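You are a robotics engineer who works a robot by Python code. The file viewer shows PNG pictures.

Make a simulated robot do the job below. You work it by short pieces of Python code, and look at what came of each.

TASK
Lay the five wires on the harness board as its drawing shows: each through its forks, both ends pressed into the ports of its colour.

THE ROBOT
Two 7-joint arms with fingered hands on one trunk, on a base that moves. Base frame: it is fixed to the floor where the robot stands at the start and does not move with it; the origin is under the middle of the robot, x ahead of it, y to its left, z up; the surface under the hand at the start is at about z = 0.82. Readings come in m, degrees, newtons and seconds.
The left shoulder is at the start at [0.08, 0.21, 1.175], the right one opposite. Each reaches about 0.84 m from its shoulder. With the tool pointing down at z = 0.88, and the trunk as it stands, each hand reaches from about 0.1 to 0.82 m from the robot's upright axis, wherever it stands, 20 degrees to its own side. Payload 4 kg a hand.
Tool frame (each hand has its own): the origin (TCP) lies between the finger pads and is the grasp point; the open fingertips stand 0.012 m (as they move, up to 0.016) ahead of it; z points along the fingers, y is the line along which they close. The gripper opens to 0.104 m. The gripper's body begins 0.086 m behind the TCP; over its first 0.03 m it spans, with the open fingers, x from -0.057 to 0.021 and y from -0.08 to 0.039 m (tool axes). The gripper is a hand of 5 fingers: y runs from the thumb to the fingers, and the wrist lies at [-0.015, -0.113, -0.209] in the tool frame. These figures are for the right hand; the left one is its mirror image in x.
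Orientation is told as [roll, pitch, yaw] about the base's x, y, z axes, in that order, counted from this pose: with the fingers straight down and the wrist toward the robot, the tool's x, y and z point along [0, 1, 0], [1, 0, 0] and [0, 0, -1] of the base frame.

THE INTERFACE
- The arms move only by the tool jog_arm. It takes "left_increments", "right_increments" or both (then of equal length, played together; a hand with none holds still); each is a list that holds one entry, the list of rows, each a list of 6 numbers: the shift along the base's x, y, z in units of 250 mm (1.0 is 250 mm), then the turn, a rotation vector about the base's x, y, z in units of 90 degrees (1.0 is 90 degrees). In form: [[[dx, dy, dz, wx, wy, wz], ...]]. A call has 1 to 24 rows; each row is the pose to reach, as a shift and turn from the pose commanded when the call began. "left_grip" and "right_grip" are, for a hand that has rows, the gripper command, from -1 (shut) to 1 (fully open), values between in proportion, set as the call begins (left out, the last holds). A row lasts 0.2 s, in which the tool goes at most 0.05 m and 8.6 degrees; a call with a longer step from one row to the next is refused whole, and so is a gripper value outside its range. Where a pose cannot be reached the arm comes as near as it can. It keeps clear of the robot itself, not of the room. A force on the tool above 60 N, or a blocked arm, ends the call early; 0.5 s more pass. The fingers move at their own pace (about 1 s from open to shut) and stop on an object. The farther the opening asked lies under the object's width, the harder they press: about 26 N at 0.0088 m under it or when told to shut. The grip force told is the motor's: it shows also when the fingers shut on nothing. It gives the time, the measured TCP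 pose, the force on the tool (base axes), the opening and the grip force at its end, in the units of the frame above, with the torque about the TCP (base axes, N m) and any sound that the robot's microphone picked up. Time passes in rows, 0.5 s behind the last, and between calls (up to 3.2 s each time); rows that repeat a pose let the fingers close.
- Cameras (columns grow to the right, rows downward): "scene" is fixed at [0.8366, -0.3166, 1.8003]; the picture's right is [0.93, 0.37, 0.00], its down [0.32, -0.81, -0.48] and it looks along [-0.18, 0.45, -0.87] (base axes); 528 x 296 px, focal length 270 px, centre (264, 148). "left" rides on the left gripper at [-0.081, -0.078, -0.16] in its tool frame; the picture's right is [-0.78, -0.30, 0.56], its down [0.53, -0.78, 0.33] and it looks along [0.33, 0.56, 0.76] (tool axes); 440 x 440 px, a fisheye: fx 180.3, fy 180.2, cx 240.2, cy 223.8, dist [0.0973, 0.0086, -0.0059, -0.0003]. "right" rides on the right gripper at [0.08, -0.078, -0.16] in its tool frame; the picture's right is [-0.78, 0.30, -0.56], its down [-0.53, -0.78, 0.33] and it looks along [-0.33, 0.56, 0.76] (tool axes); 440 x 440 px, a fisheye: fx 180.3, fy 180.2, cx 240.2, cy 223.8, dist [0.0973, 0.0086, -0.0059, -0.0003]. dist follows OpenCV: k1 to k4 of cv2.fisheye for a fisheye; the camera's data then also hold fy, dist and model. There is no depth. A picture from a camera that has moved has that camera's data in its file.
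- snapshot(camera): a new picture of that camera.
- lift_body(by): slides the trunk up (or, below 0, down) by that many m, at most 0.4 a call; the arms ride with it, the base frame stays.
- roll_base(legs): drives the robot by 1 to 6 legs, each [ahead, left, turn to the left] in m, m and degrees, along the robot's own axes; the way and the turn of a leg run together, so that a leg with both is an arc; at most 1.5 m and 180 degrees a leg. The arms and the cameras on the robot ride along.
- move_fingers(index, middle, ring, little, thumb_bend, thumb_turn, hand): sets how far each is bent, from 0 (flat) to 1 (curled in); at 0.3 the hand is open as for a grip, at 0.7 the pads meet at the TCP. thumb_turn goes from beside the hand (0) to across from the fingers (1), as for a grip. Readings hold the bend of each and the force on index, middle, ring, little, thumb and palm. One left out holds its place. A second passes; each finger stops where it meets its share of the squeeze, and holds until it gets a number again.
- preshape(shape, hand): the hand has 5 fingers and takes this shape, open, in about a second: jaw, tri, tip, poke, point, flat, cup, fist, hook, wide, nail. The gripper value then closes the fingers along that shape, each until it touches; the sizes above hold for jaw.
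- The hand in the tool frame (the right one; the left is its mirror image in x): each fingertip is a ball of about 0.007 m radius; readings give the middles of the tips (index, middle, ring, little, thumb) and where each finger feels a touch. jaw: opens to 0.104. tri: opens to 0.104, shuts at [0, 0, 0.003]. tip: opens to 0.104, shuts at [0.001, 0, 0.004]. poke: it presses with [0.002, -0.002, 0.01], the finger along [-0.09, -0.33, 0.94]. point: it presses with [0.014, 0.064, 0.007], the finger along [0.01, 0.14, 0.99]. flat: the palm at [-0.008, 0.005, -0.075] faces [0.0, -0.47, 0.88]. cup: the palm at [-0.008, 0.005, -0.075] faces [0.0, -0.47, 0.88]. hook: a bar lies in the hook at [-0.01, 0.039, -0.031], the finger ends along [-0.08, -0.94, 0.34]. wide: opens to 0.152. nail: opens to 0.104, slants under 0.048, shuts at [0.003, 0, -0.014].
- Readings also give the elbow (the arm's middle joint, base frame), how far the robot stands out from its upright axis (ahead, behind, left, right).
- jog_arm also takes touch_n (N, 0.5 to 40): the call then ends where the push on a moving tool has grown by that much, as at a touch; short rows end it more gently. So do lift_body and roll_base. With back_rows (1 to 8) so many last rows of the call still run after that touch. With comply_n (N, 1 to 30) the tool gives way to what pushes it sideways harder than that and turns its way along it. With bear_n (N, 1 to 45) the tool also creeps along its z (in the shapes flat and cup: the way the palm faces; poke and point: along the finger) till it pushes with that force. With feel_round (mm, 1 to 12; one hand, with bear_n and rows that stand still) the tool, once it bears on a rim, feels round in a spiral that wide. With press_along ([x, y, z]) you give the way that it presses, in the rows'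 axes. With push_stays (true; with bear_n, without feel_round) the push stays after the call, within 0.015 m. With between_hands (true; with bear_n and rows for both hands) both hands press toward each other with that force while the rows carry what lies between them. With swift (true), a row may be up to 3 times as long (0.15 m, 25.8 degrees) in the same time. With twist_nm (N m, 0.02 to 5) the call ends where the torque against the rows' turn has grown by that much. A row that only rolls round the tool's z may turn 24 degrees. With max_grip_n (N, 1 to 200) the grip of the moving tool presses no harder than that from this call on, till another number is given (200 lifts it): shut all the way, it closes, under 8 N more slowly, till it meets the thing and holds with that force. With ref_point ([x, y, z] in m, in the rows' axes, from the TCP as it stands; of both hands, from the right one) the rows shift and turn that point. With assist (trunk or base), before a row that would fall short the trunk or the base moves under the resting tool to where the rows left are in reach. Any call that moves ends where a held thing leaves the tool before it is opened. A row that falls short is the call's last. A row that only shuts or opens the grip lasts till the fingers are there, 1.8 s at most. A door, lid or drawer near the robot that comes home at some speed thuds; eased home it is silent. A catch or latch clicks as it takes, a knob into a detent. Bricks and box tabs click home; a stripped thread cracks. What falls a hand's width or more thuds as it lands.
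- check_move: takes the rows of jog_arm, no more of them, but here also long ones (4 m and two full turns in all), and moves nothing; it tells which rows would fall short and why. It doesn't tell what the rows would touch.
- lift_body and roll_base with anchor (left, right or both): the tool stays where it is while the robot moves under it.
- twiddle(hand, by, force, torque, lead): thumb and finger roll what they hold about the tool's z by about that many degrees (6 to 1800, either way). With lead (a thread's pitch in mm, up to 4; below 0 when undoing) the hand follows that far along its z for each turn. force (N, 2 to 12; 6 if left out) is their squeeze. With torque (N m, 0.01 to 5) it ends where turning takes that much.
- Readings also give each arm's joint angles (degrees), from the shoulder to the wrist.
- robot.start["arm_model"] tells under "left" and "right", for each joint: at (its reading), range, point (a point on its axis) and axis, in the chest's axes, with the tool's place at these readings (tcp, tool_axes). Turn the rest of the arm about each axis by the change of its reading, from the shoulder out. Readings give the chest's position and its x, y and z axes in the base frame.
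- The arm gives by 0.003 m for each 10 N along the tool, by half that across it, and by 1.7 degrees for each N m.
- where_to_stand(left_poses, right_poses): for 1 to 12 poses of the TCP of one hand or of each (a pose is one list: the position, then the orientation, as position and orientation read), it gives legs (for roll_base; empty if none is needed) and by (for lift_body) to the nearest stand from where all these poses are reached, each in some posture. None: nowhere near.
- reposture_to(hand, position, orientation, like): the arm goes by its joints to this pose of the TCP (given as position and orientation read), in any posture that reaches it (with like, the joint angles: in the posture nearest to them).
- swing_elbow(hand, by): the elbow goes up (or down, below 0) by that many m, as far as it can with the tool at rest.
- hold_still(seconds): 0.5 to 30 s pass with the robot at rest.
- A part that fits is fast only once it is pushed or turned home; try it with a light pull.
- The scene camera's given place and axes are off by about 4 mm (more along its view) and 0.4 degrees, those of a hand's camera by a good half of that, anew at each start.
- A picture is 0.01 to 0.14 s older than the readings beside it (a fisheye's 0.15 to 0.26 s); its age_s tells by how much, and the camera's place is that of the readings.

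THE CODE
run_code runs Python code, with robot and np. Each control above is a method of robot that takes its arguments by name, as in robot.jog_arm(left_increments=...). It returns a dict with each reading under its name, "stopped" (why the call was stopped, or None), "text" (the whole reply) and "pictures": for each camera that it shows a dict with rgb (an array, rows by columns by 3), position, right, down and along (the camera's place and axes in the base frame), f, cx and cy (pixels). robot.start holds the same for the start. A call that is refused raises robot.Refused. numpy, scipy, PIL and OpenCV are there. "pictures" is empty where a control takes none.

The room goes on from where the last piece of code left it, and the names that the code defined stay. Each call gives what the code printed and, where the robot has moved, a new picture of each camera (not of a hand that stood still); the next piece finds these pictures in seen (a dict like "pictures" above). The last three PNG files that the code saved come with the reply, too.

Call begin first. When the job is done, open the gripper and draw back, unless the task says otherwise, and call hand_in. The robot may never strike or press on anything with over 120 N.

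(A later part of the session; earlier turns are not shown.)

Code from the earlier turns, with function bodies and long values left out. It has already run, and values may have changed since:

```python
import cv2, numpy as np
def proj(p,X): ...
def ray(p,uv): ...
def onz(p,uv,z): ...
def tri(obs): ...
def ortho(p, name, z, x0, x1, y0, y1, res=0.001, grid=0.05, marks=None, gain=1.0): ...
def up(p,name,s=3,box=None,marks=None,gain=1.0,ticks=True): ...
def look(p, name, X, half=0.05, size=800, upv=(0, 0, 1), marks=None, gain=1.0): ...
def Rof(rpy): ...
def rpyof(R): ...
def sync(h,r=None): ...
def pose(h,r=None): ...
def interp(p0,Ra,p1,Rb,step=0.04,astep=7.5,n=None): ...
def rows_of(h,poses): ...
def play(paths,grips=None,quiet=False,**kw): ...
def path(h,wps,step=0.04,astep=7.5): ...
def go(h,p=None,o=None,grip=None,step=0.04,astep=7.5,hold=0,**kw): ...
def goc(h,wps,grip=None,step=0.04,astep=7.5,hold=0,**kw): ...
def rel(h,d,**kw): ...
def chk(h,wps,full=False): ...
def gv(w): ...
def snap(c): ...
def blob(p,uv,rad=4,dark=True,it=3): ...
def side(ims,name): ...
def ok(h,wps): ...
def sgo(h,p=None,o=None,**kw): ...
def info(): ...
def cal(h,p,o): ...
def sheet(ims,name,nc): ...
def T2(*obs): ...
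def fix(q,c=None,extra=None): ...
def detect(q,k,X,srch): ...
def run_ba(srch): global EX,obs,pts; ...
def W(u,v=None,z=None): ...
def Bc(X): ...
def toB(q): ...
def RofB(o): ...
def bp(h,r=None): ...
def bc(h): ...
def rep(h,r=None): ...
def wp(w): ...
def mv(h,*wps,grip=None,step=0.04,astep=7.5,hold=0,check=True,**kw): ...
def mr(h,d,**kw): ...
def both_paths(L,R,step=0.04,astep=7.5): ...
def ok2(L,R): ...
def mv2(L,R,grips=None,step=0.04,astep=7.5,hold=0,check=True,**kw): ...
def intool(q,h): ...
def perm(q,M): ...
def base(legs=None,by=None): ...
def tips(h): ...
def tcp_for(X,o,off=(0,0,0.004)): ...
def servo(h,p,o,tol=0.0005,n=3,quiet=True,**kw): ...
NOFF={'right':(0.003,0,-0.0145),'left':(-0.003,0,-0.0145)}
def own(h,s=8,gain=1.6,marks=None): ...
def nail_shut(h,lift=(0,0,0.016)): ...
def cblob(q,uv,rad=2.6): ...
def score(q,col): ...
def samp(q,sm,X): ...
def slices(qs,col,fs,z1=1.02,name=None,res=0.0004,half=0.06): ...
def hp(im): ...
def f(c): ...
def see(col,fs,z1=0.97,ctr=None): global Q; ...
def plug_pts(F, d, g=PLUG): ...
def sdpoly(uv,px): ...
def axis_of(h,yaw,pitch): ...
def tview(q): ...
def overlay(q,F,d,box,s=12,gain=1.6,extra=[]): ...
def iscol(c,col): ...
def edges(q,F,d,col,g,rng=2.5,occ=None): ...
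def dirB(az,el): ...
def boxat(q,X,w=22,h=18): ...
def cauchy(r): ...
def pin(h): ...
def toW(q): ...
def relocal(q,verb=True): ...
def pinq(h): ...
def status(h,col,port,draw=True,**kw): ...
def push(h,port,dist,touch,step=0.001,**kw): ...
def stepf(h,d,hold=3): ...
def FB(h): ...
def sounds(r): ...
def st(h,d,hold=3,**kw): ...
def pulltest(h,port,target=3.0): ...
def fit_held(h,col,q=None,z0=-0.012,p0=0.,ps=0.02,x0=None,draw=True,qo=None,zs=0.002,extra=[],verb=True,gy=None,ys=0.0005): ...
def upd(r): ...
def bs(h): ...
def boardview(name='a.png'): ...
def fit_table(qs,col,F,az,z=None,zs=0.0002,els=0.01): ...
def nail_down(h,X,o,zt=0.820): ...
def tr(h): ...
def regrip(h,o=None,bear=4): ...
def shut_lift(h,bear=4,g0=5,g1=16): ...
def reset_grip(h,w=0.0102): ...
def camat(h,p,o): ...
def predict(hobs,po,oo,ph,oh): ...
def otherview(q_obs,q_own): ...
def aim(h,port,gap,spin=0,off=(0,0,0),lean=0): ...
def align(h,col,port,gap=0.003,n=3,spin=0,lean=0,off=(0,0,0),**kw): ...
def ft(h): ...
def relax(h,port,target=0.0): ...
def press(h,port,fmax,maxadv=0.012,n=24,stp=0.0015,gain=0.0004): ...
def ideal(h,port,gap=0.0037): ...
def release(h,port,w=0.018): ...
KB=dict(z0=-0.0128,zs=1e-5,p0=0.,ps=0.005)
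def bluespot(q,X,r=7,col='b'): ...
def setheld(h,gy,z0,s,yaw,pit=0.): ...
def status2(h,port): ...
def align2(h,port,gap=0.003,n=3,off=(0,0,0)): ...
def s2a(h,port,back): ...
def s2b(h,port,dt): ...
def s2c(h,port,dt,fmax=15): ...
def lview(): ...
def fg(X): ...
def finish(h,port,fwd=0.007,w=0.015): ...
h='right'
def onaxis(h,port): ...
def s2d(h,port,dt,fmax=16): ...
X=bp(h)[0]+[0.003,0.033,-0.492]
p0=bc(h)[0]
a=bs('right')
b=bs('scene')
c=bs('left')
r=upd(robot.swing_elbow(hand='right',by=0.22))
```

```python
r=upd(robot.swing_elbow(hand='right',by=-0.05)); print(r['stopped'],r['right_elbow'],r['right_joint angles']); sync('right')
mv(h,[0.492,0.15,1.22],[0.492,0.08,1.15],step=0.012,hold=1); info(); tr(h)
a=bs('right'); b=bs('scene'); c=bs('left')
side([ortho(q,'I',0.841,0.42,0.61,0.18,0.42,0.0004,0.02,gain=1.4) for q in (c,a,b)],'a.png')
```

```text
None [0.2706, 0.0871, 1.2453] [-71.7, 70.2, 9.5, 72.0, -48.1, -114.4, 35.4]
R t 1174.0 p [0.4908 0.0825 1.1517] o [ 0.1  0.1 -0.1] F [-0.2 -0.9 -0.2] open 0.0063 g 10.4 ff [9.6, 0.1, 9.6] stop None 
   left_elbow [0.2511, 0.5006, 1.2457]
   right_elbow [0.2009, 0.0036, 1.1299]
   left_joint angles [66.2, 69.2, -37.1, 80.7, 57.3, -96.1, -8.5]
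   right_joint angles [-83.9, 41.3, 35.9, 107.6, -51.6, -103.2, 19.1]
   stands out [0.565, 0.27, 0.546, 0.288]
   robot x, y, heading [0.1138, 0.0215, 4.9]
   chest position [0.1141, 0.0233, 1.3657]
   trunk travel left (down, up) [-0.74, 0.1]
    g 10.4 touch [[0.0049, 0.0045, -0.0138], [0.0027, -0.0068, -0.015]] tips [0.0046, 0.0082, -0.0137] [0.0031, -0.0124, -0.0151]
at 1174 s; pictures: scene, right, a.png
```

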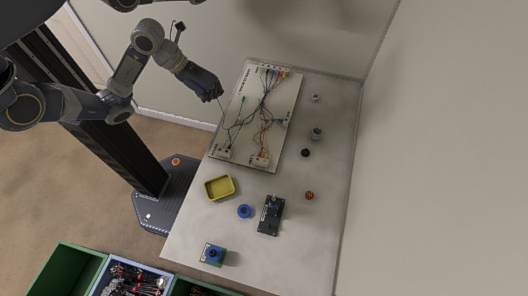

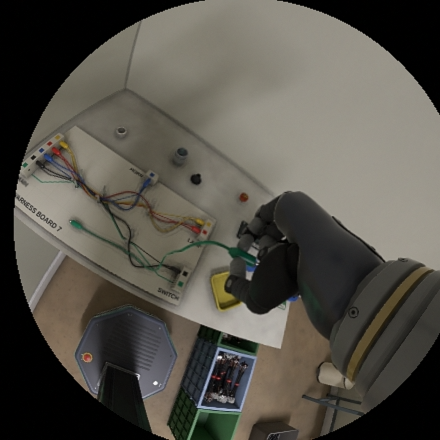

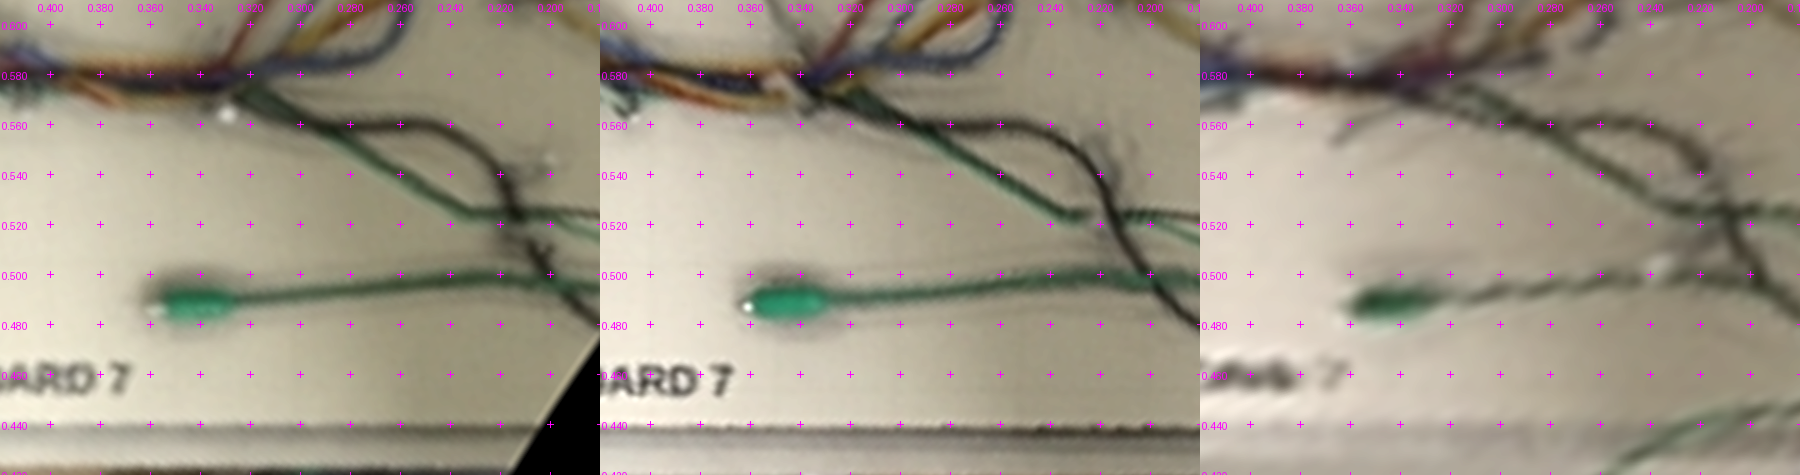

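```python
mv(h,[0.492,0.03,1.09],step=0.012,hold=1); info()
r=upd(robot.swing_elbow(hand='right',by=-0.1)); print(r['stopped'],r['right_elbow'],r['right_joint angles']); sync('right')
r=upd(robot.swing_elbow(hand='right',by=0.02)); print(r['stopped'],r['right_elbow'],r['right_joint angles']); sync('right'); tr(h)
```

```text
R t 1175.8 p [0.4898 0.0327 1.09  ] o [ 0.1  0.1 -0.1] F [0.3 0.1 0.5] open 0.0063 g 10.9 ff [9.1, 0.0, 9.0] stop None 
   left_elbow [0.2511, 0.5006, 1.2457]
   right_elbow [0.19, -0.0667, 1.0918]
   left_joint angles [66.2, 69.2, -37.1, 80.7, 57.3, -96.1, -8.6]
   right_joint angles [-86.9, 26.0, 44.1, 114.7, -41.1, -97.7, 21.8]
   stands out [0.565, 0.27, 0.546, 0.282]
   robot x, y, heading [0.1138, 0.0215, 4.9]
   chest position [0.1146, 0.0221, 1.3647]
   trunk travel left (down, up) [-0.74, 0.1]
None [0.2084, -0.0783, 1.0845] [-79.1, 23.4, 34.5, 114.6, -38.0, -100.2, 25.0]
None [0.1718, -0.0459, 1.0976] [-94.6, 30.3, 54.5, 114.6, -45.0, -93.8, 17.6]
    g 10.1 touch [[0.0046, 0.005, -0.014], [0.0034, -0.0078, -0.0147]] tips [0.0045, 0.0093, -0.0141] [0.0031, -0.0124, -0.0151]
at 1178 s; pictures: scene, right
```

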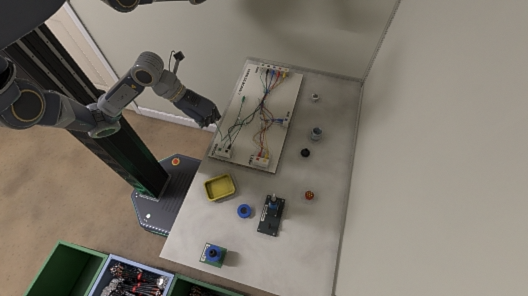

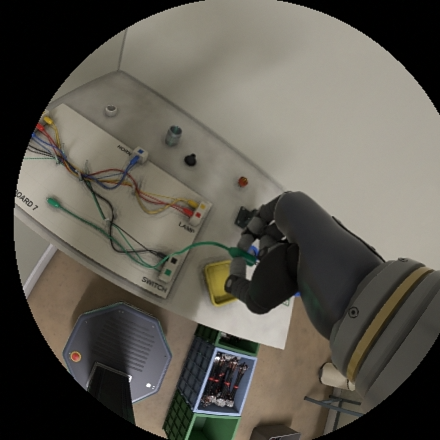

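```python
mv(h,[0.492,-0.01,1.03],step=0.012,hold=1)
r=upd(robot.lift_body(by=-0.135,anchor='right')); print(r['stopped']); sync('left'); sync('right'); info(); print(bp('right')[0],bp('left')[0]); tr(h)
print(ok(h,[wp(([0.474,0.03,1.0],[0,0,-16])),wp(([0.474,0.04,0.915],[0,0,-16])),wp(([0.50,0.06,0.90],[0,0,0])),wp(([0.493,0.105,0.88],[0,-21,-3])),wp(([0.493,0.08,0.843],[0,-21,-3]))]))
```

```text
R t 1179.3 p [ 0.4922 -0.0127  1.0313] o [ 0.1  0.1 -0.1] F [0.3 0.3 0.1] open 0.0063 g 9.9 ff [8.7, 0.0, 8.7] stop None 
None
   left_elbow [0.2502, 0.5013, 1.1086]
   right_elbow [0.2206, -0.0119, 0.9846]
   left_joint angles [66.2, 69.4, -37.2, 80.5, 57.4, -96.0, -8.6]
   right_joint angles [-77.5, 38.4, 39.6, 122.7, -47.7, -108.7, 3.2]
   stands out [0.565, 0.27, 0.547, 0.292]
   robot x, y, heading [0.1138, 0.0215, 4.9]
   chest position [0.1134, 0.0226, 1.2294]
   trunk travel left (down, up) [-0.605, 0.235]
[ 0.4917 -0.01    1.0311] [0.6232 0.4897 1.1113]
    g 10.3 touch [[0.0048, 0.0052, -0.0143], [0.003, -0.0073, -0.0148]] tips [0.0045, 0.0093, -0.0141] [0.0031, -0.0124, -0.0151]
True
at 1182 s; pictures: scene, right, left
```

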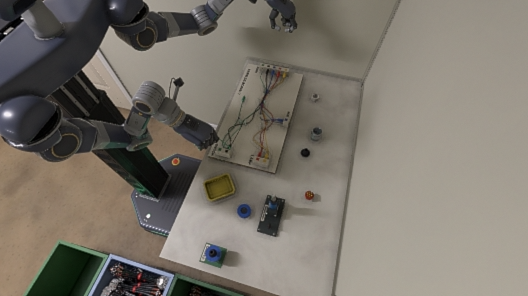

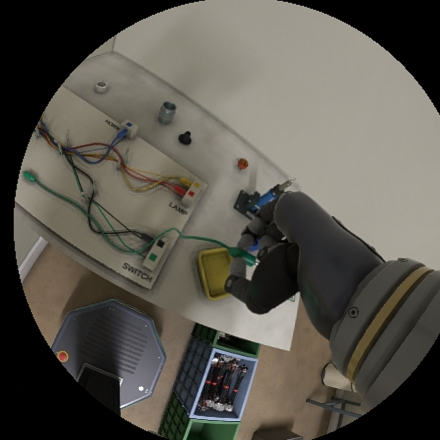

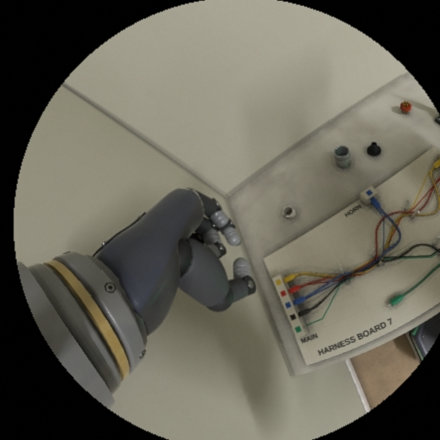

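```python
h='left'
mv(h,([0.50,0.39,1.03],[0,0,0]),([0.485,0.345,0.91],[0,0,0]),grip=gv(0.022),hold=2); info()
c=relocal(bs(h)); F,d,E=fit_table([c],'g',[0.488,0.357],93,z=0.841)
X=F-d*0.0155; az=np.degrees(np.arctan2(d[1],d[0])); o=[0,0,az-90]
assert abs(X[0]-0.488)<0.006
mv(h,(tcp_for([X[0],X[1],0.868],o,NOFF[h]),o),step=0.008,hold=2,touch_n=2.5); ft(h)
q=relocal(bs(h)); F,d,E=fit_table([q],'g',F,az,z=0.841); 
side([overlay(q,F,d,boxat(q,F-d*0.012)),look(q,None,[0.52,0.33,0.86],0.06,600,gain=1.4)['I']],'a.png')
```

```text
L t 1184.4 p [0.4833 0.3448 0.909 ] o [0.3 0.3 0.2] F [-0.6  0.4 -0.5] open 0.0214 g 0.1 ff [0.1, 0.1, 0.0] stop None 
   left_elbow [0.156, 0.2408, 0.9326]
   right_elbow [0.2185, -0.0089, 0.9841]
   left_joint angles [94.0, 3.4, -56.9, 123.4, 23.2, -93.3, -28.0]
   right_joint angles [-77.6, 38.1, 39.8, 122.5, -47.5, -108.4, 3.5]
   stands out [0.432, 0.27, 0.4, 0.292]
   robot x, y, heading [0.1138, 0.0215, 4.9]
   chest position [0.1134, 0.0219, 1.2311]
   trunk travel left (down, up) [-0.605, 0.235]
  reloc [-0.0007 -0.0015 -0.0001 -0.0001  0.0002 -0.002 ] {'qH': [0.1, -0.0], 'qLy': [0.0, -0.0], 'qLr': [0.0, 0.0]}
  n [77] inl 66 F [0.4883 0.3567 0.841 ] az,el [94.3  0. ]
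L t 1187.2 p [0.4882 0.3431 0.8526] o [0.  0.3 4. ] F [-0.5  0.2 -0.8] open 0.0214 g 0.2 ff [0.0, 0.1, 0.0] stop None 
   F [0.4 0.1 0.2] ff [0.0, 0.1, 0.1, 0.0, 0.0, 0.0] touch None
  reloc [-0.0001  0.0004 -0.0007  0.0005  0.0006  0.0003] {'qH': [0.0, 0.0], 'qLy': [-0.0, 0.0]}
  n [74] inl 72 F [0.4886 0.3566 0.841 ] az,el [94.1  0. ]
at 1187 s; pictures: scene, left, a.png
```

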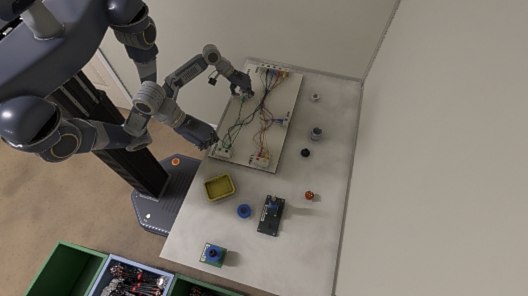

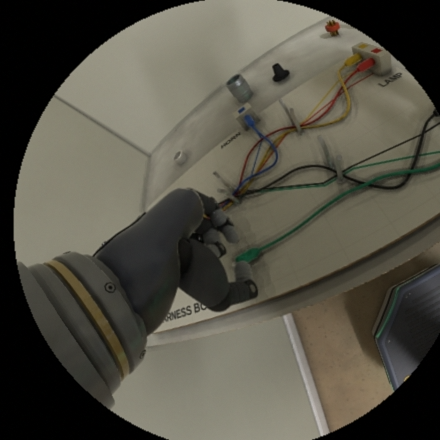

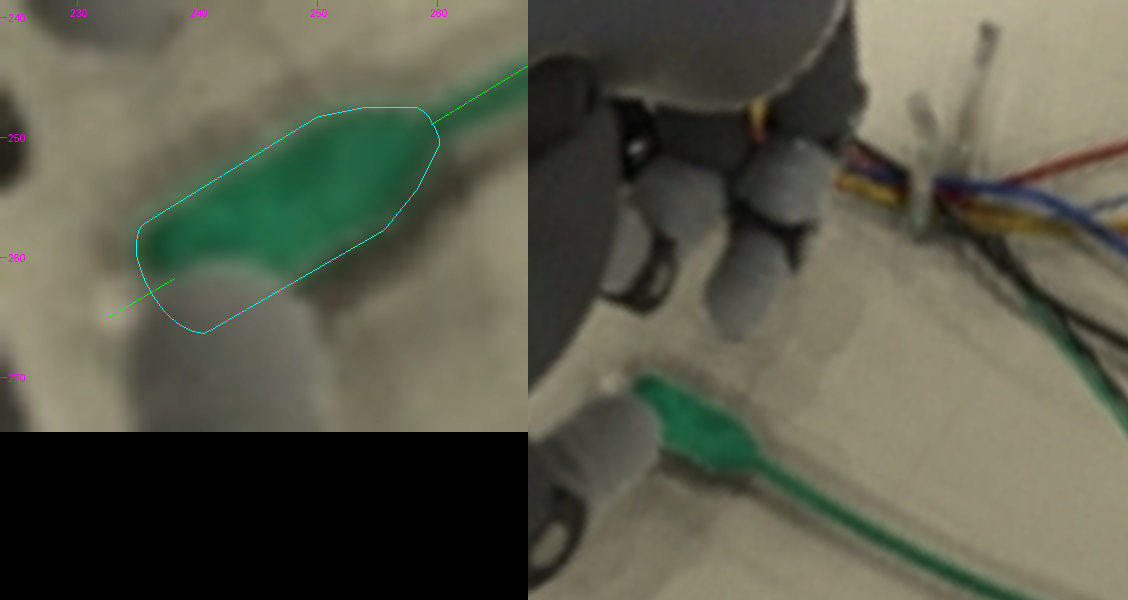

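```python
X=F-d*0.0152
nail_down(h,X,o,zt=0.835); ft(h)
nail_shut(h); tr(h)
side([fit_held('left','g',**KB),fit_held('right','g',**KB)],'a.png'); tr('right')
```

```text
err [ 0.0013 -0.0009 -0.0127]
L t 1191.5 p [0.4894 0.344  0.8277] o [0.  0.2 4. ] F [0.4 0.1 3.2] open 0.0227 g 0.1 ff [2.5, 0.0, 0.6] stop None 
  tips (array([0.5082, 0.3418, 0.841 ]), array([0.4708, 0.3397, 0.8434]))
   F [0.2 0.1 0.9] ff [2.5, 0.0, 0.0, 0.0, 0.6, 0.0] touch [[-0.0056, 0.016, -0.0066], None, None, None, [-0.0035, -0.0195, -0.0076]]
L t 1193.7 p [0.4895 0.344  0.8275] o [0.  0.2 4. ] F [ 1.2 -0.4  2.8] open 0.0092 g 4.5 ff [5.6, 0.0, 3.1] stop None 
  tips (array([0.4993, 0.341 , 0.8426]), array([0.4769, 0.34  , 0.8441]))
L t 1194.5 p [0.4906 0.3437 0.8416] o [0.  0.3 4. ] F [ 0.2 -0.8  0.2] open 0.0084 g 5.2 ff [3.2, 0.0, 3.2] stop None 
L t 1195.4 p [0.4907 0.3438 0.8415] o [0.  0.3 4. ] F [ 0.6 -0.3  0.2] open 0.006 g 10.0 ff [8.3, 0.0, 8.3] stop None 
    g 10.0 touch [[-0.0035, 0.0043, -0.0144], [-0.0033, -0.0069, -0.0152]] tips [-0.0045, 0.0093, -0.0138] [-0.0028, -0.0114, -0.0155]
  left inl 46 / 81 grip y,z [-0.0012 -0.0128] fing y -0.0011 sep 0.0207 front 0.016 yaw,pitch [0.9 0. ] tip [ 0.0215 -0.0009 -0.0128]
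  right inl 65 / 83 grip y,z [-0.0018 -0.0128] fing y -0.0016 sep 0.0217 front 0.0167 yaw,pitch [ 3.1 -0. ] tip [-0.0222 -0.0004 -0.0128]
    g 9.5 touch [[0.0046, 0.0048, -0.0142], [0.0031, -0.0072, -0.0146]] tips [0.0045, 0.0093, -0.0141] [0.0031, -0.0124, -0.0151]
at 1195 s; pictures: scene, left, a.png
```

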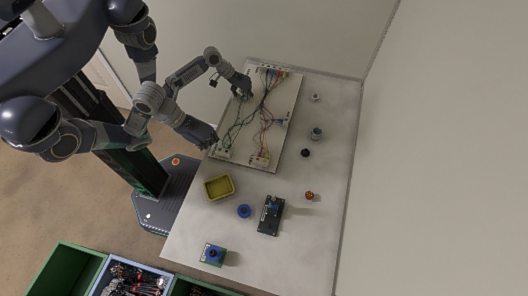

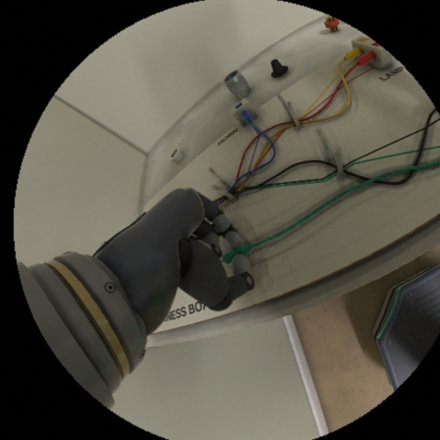

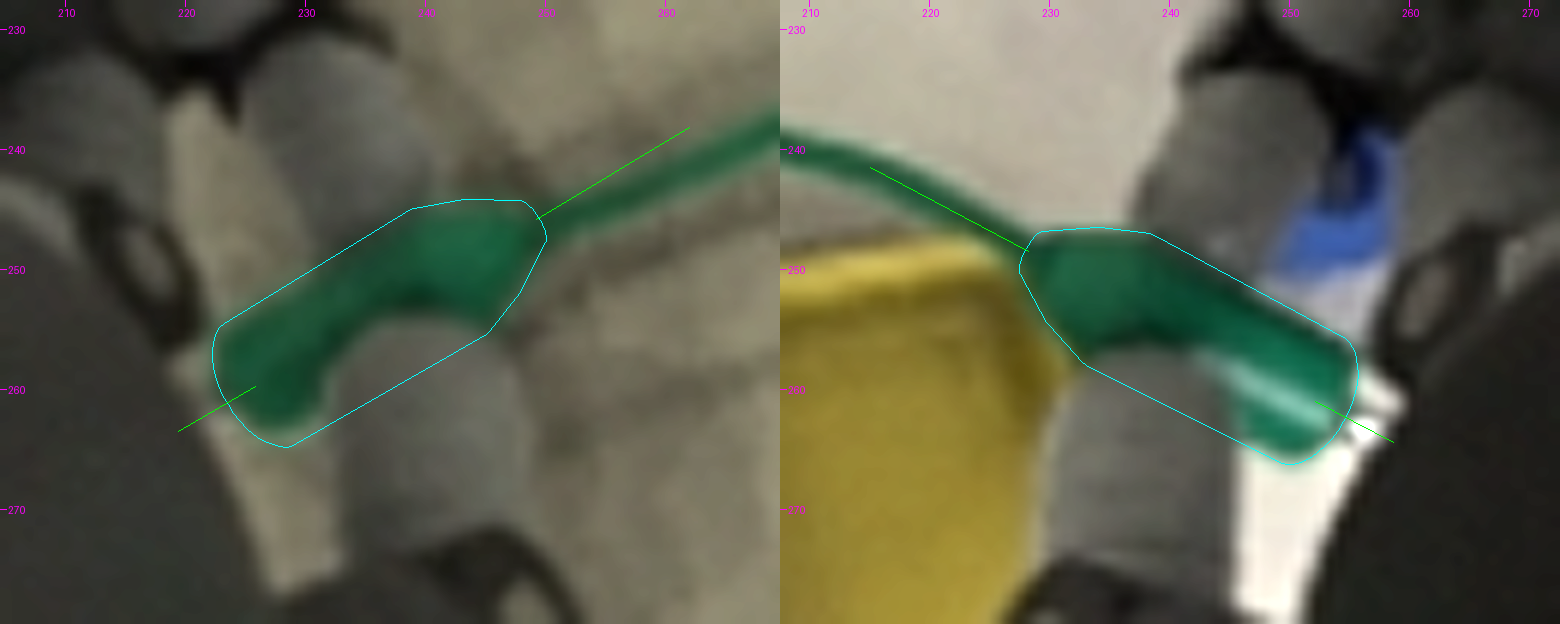

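```python
mv('left',([0.49,0.35,0.91],[0,0,0]),([0.49,0.41,0.98],[0,0,0]),([0.49,0.475,1.03],[0,0,0]),step=0.015)
mv2([([0.628,0.498,1.005],[0,0,-8])],[([0.468,0.028,1.005],[0,0,-16])],step=0.012,hold=2)
mv2([([0.628,0.498,0.96],[0,0,-8])],[([0.468,0.028,0.96],[0,0,-16])],step=0.012,hold=4)
tr('left'); tr('right'); info()
see('g',[1,2,4],ctr=[[0.585,0.36,0.87],[0.545,0.26,0.87]])
```

```text
L t 1199.5 p [0.4899 0.4745 1.0294] o [0.2 0.1 0.1] F [ 0.3 -0.4 -0.4] open 0.0067 g 10.3 ff [9.4, 0.0, 9.4] stop None 
L t 1202.4 p [0.6301 0.4982 1.0038] o [ 0.2  0.2 -7.5] F [0.6 0.2 0. ] open 0.0067 g 10.1 ff [9.4, 0.1, 9.5] stop None 
R t 1202.4 p [0.4675 0.0263 1.0049] o [ -0.5  -0.1 -16.1] F [-0.4  0.4  0.3] open 0.0063 g 9.6 ff [8.7, 0.0, 8.8] stop None 
L t 1204.5 p [0.6287 0.4971 0.9592] o [ 0.1  0.  -7.8] F [-0.2 -0.2  0. ] open 0.0067 g 9.7 ff [9.3, 0.1, 9.2] stop None 
R t 1204.5 p [0.4675 0.0252 0.9577] o [ -0.5   0.  -16.1] F [ 0.9 -0.4 -0.3] open 0.0063 g 10.0 ff [8.8, 0.1, 8.8] stop None 
    g 9.7 touch [[-0.0026, 0.0051, -0.0143], [-0.0015, -0.0072, -0.0155]] tips [-0.0045, 0.0093, -0.0138] [-0.002, -0.0122, -0.0141]
    g 10.0 touch [[0.0041, 0.0041, -0.0135], [0.0024, -0.0067, -0.0155]] tips [0.0045, 0.0093, -0.0141] [0.0031, -0.0124, -0.0151]
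   left_elbow [0.2339, 0.4478, 1.0238]
   right_elbow [0.1785, -0.0557, 0.9595]
   left_joint angles [65.6, 49.4, -36.4, 76.0, 49.3, -83.9, -29.9]
   right_joint angles [-93.2, 28.1, 44.3, 113.0, -54.6, -103.6, 36.8]
   stands out [0.564, 0.27, 0.569, 0.283]
   robot x, y, heading [0.1138, 0.0215, 4.9]
   chest position [0.1137, 0.0229, 1.2316]
   trunk travel left (down, up) [-0.605, 0.235]
at 1204 s; pictures: scene, right, left, a.png, b.png
```

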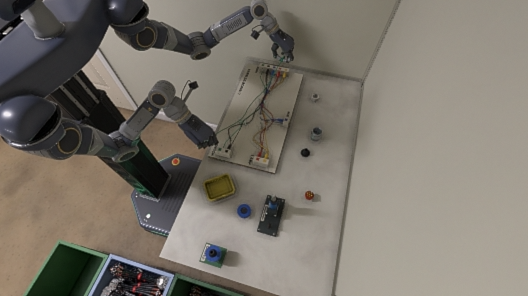

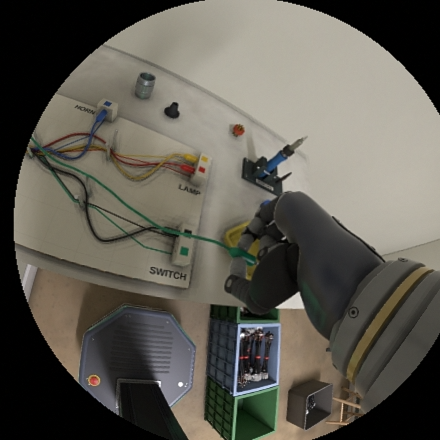

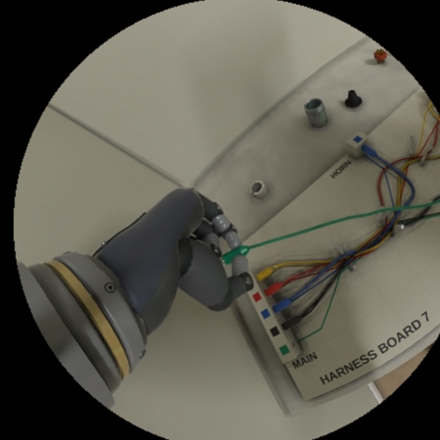

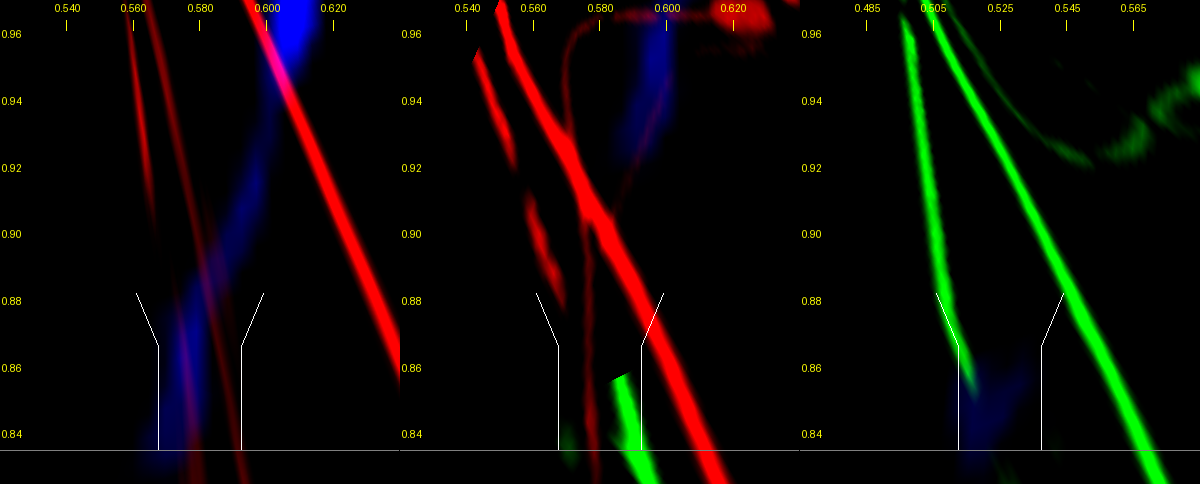

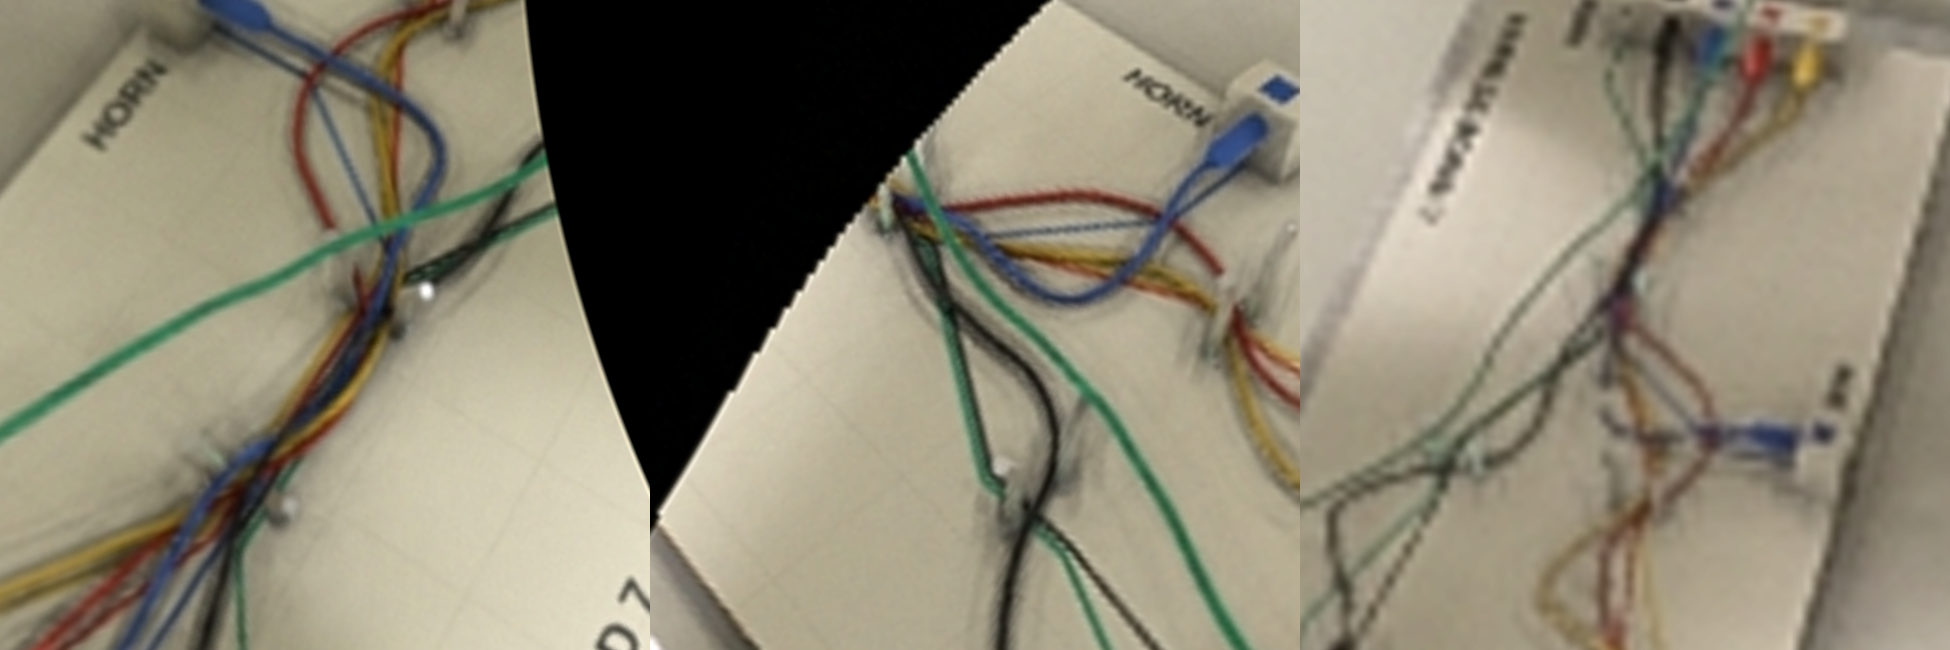

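```python
score0=score
from scipy.ndimage import gaussian_filter as gf
def score(q,col):
    if col=='g' and q['hand']=='scene':
        im=q['rgb'].astype(float); g=gf(im[...,1]-im[...,0],0.5); g=g-gf(g,4)
        return np.clip(g/14,0,1)
    return score0(q,col)
see('g',[1,2,4],ctr=[[0.585,0.36,0.87],[0.545,0.26,0.87]])
import os; os.remove('b.png')
```

```text
at 1204 s; pictures: a.png
```

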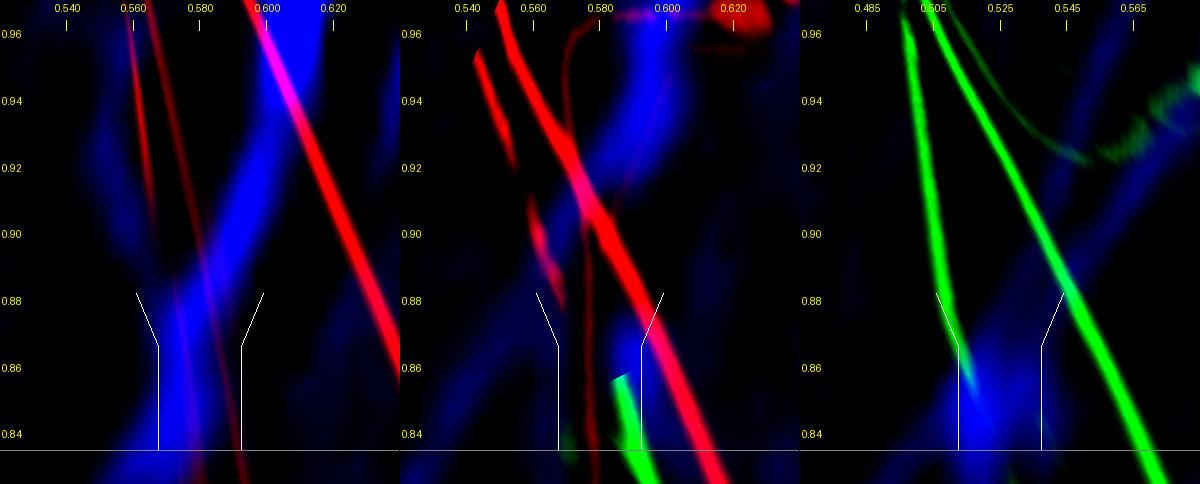

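```python
mv2([([0.628,0.497,0.942],[0,0,-8])],[([0.461,0.030,0.948],[0,0,-16])],step=0.006,hold=4)
see('g',[1,2,4],0.95,ctr=[[0.585,0.36,0.87],[0.545,0.26,0.87]])
```

```text
L t 1206.1 p [0.6274 0.4966 0.9394] o [ 0.1  0.  -7.8] F [0.3 0.2 0. ] open 0.0067 g 10.3 ff [9.4, 0.0, 9.3] stop None 
R t 1206.1 p [0.4609 0.0299 0.9457] o [ -0.5   0.  -16.1] F [-0.4  1.   0. ] open 0.0063 g 9.6 ff [8.7, 0.0, 8.7] stop None
at 1206 s; pictures: scene, right, left, a.png, b.png
```

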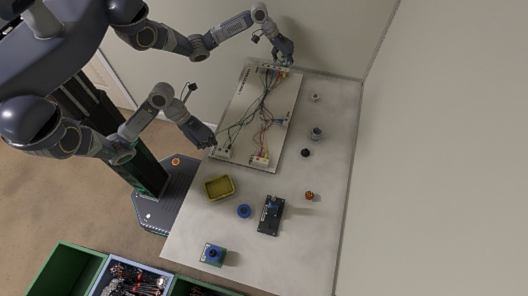

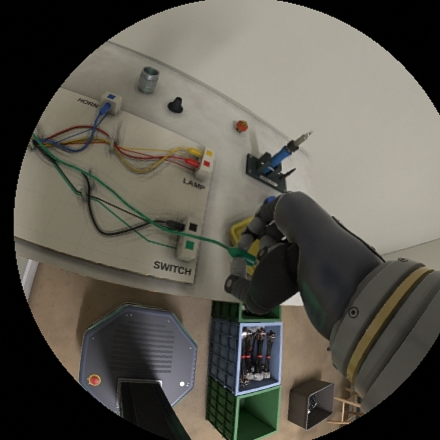

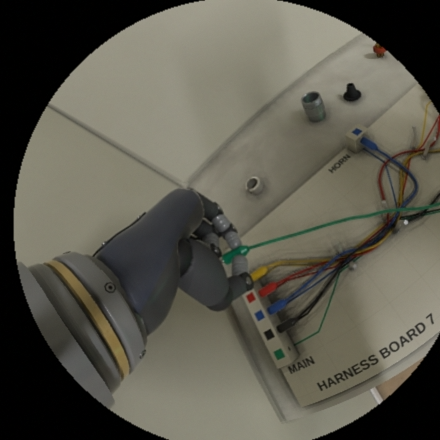

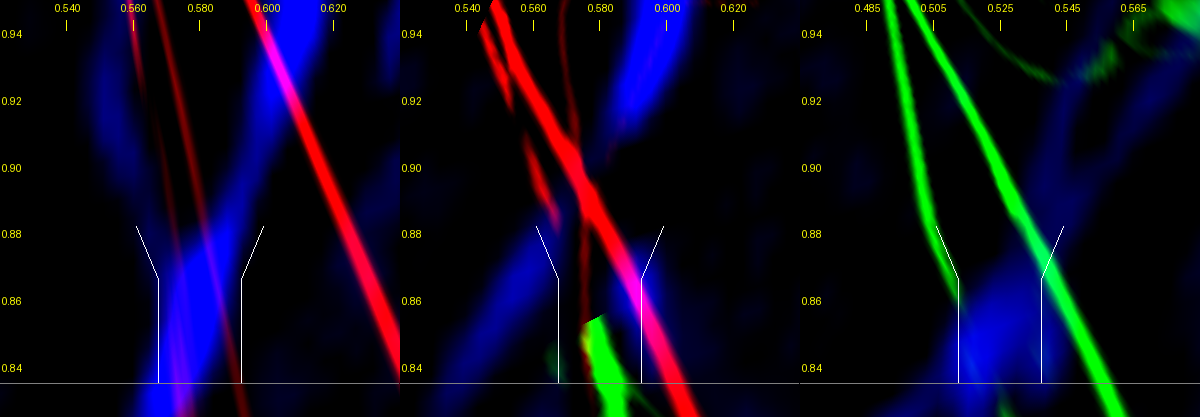

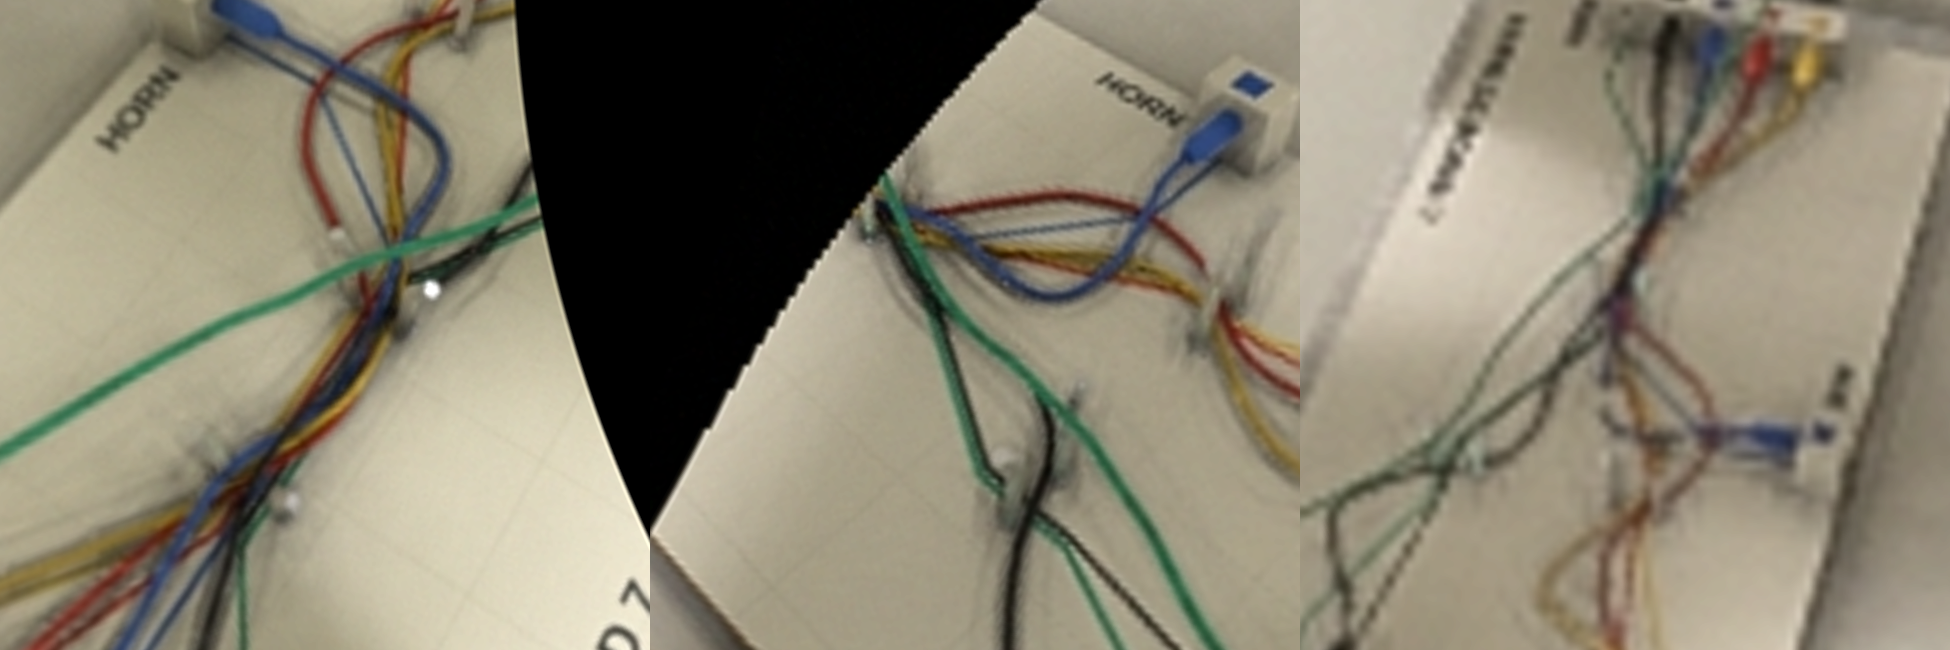

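```python
mv2([([0.628,0.495,0.922],[0,0,-8])],[([0.460,0.034,0.912],[0,0,-16])],step=0.006,astep=3,hold=3)
mv2([([0.582,0.497,0.918],[0,0,0])],[([0.475,0.042,0.902],[0,0,-10])],step=0.008,astep=3,hold=4)
info(); see('g',[1,2,4],0.95,ctr=[[0.585,0.36,0.87],[0.545,0.26,0.87]])
```

```text
L t 1208.2 p [0.629  0.4954 0.9211] o [ 0.1  0.  -7.8] F [ 0.4 -0.3 -0.9] open 0.0067 g 9.9 ff [9.3, 0.1, 9.1] stop None 
R t 1208.2 p [0.4603 0.0309 0.9111] o [ -0.5   0.  -16.1] F [-0.9  0.3  0.3] open 0.0063 g 10.3 ff [8.7, 0.0, 8.7] stop None 
L t 1210.3 p [0.5817 0.4973 0.9161] o [-0.1  0.   0.1] F [ 0.4 -0.3  0.2] open 0.0067 g 10.0 ff [9.1, 0.1, 9.0] stop None 
R t 1210.3 p [0.4746 0.04   0.9022] o [ 0.1 -0.3 -9.9] F [1.1 1.4 0.2] open 0.0063 g 9.7 ff [8.7, 0.0, 8.7] stop None 
   left_elbow [0.2007, 0.4073, 0.9832]
   right_elbow [0.1899, -0.112, 0.9352]
   left_joint angles [73.2, 38.1, -38.4, 85.9, 42.5, -82.2, -26.6]
   right_joint angles [-91.0, 17.5, 40.8, 108.4, -42.9, -96.1, 44.3]
   stands out [0.52, 0.27, 0.553, 0.276]
   robot x, y, heading [0.1138, 0.0215, 4.9]
   chest position [0.112, 0.0215, 1.2293]
   trunk travel left (down, up) [-0.605, 0.235]
at 1210 s; pictures: scene, right, left, a.png, b.png
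```

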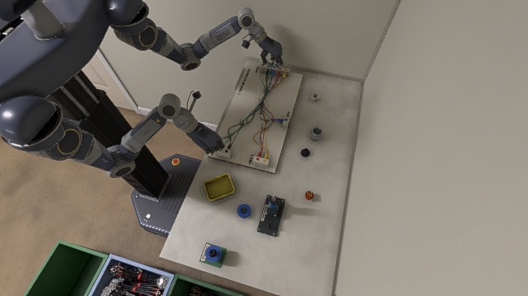

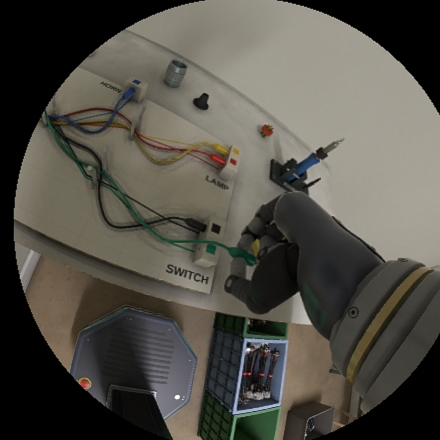

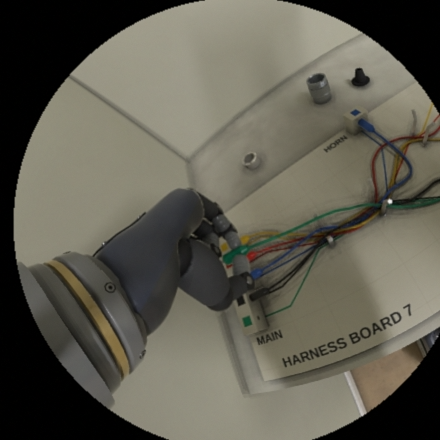

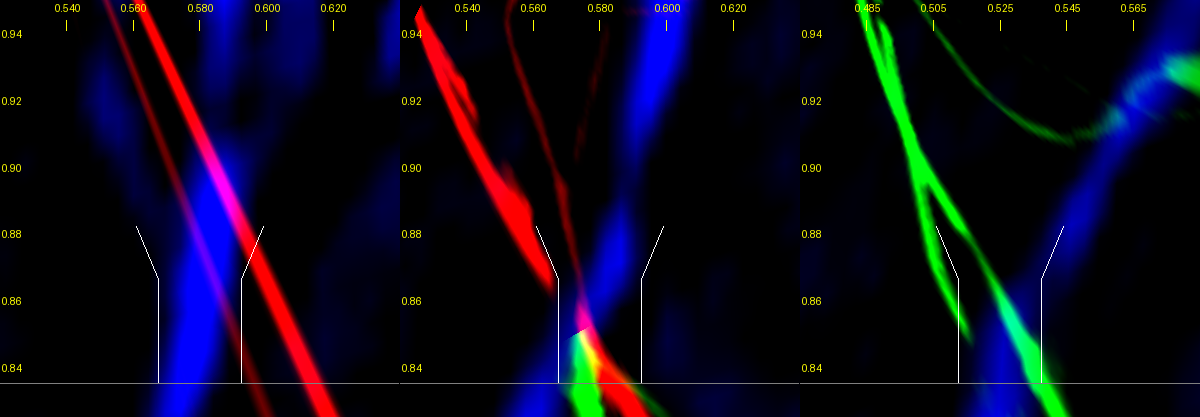

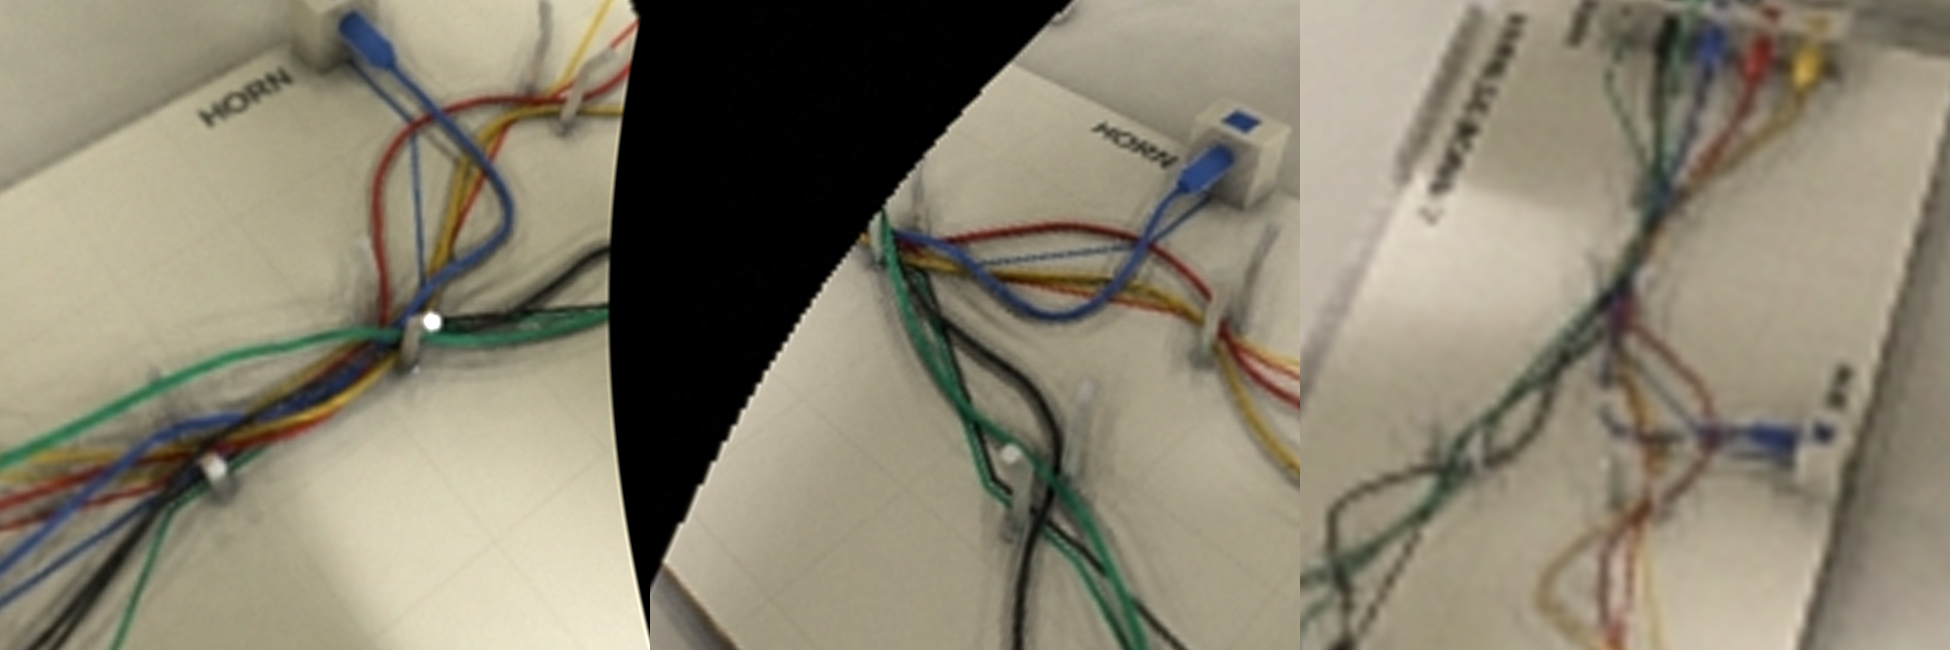

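```python
h='left'
mv2([([0.573,0.499,0.895],[0,0,0]),([0.568,0.501,0.874],[0,-3,0])],[([0.48,0.044,0.90],[0,0,-8]),([0.483,0.045,0.898],[0,0,-6])],step=0.006,astep=3,hold=4); ft(h)
see('g',[1,2,4],0.93,ctr=[[0.575,0.40,0.86],[0.545,0.24,0.87]])
fit_held(h,'g',**KB).save('c.png')
```

```text
L t 1213.0 p [0.5691 0.5019 0.8731] o [ 0.2 -2.9  0.2] F [0.1 0.3 0.8] open 0.0067 g 10.0 ff [9.2, 0.0, 9.0] stop None 
R t 1213.0 p [0.4814 0.0434 0.8967] o [-0.2  0.  -6. ] F [ 0.1 -0.2 -0.2] open 0.0063 g 10.2 ff [8.8, 0.0, 8.7] stop None 
   F [ 0.   0.2 -0.3] ff [9.2, 0.0, 0.1, 0.0, 9.0, 0.0] touch [[-0.0036, 0.0052, -0.0145], None, None, None, [-0.003, -0.0067, -0.0145]]
  left inl 50 / 81 grip y,z [-0.0015 -0.0128] fing y -0.0014 sep 0.0214 front 0.0159 yaw,pitch [2.2 0. ] tip [ 0.0214 -0.0005 -0.0128]
at 1213 s; pictures: scene, right, left, a.png, b.png, c.png
```

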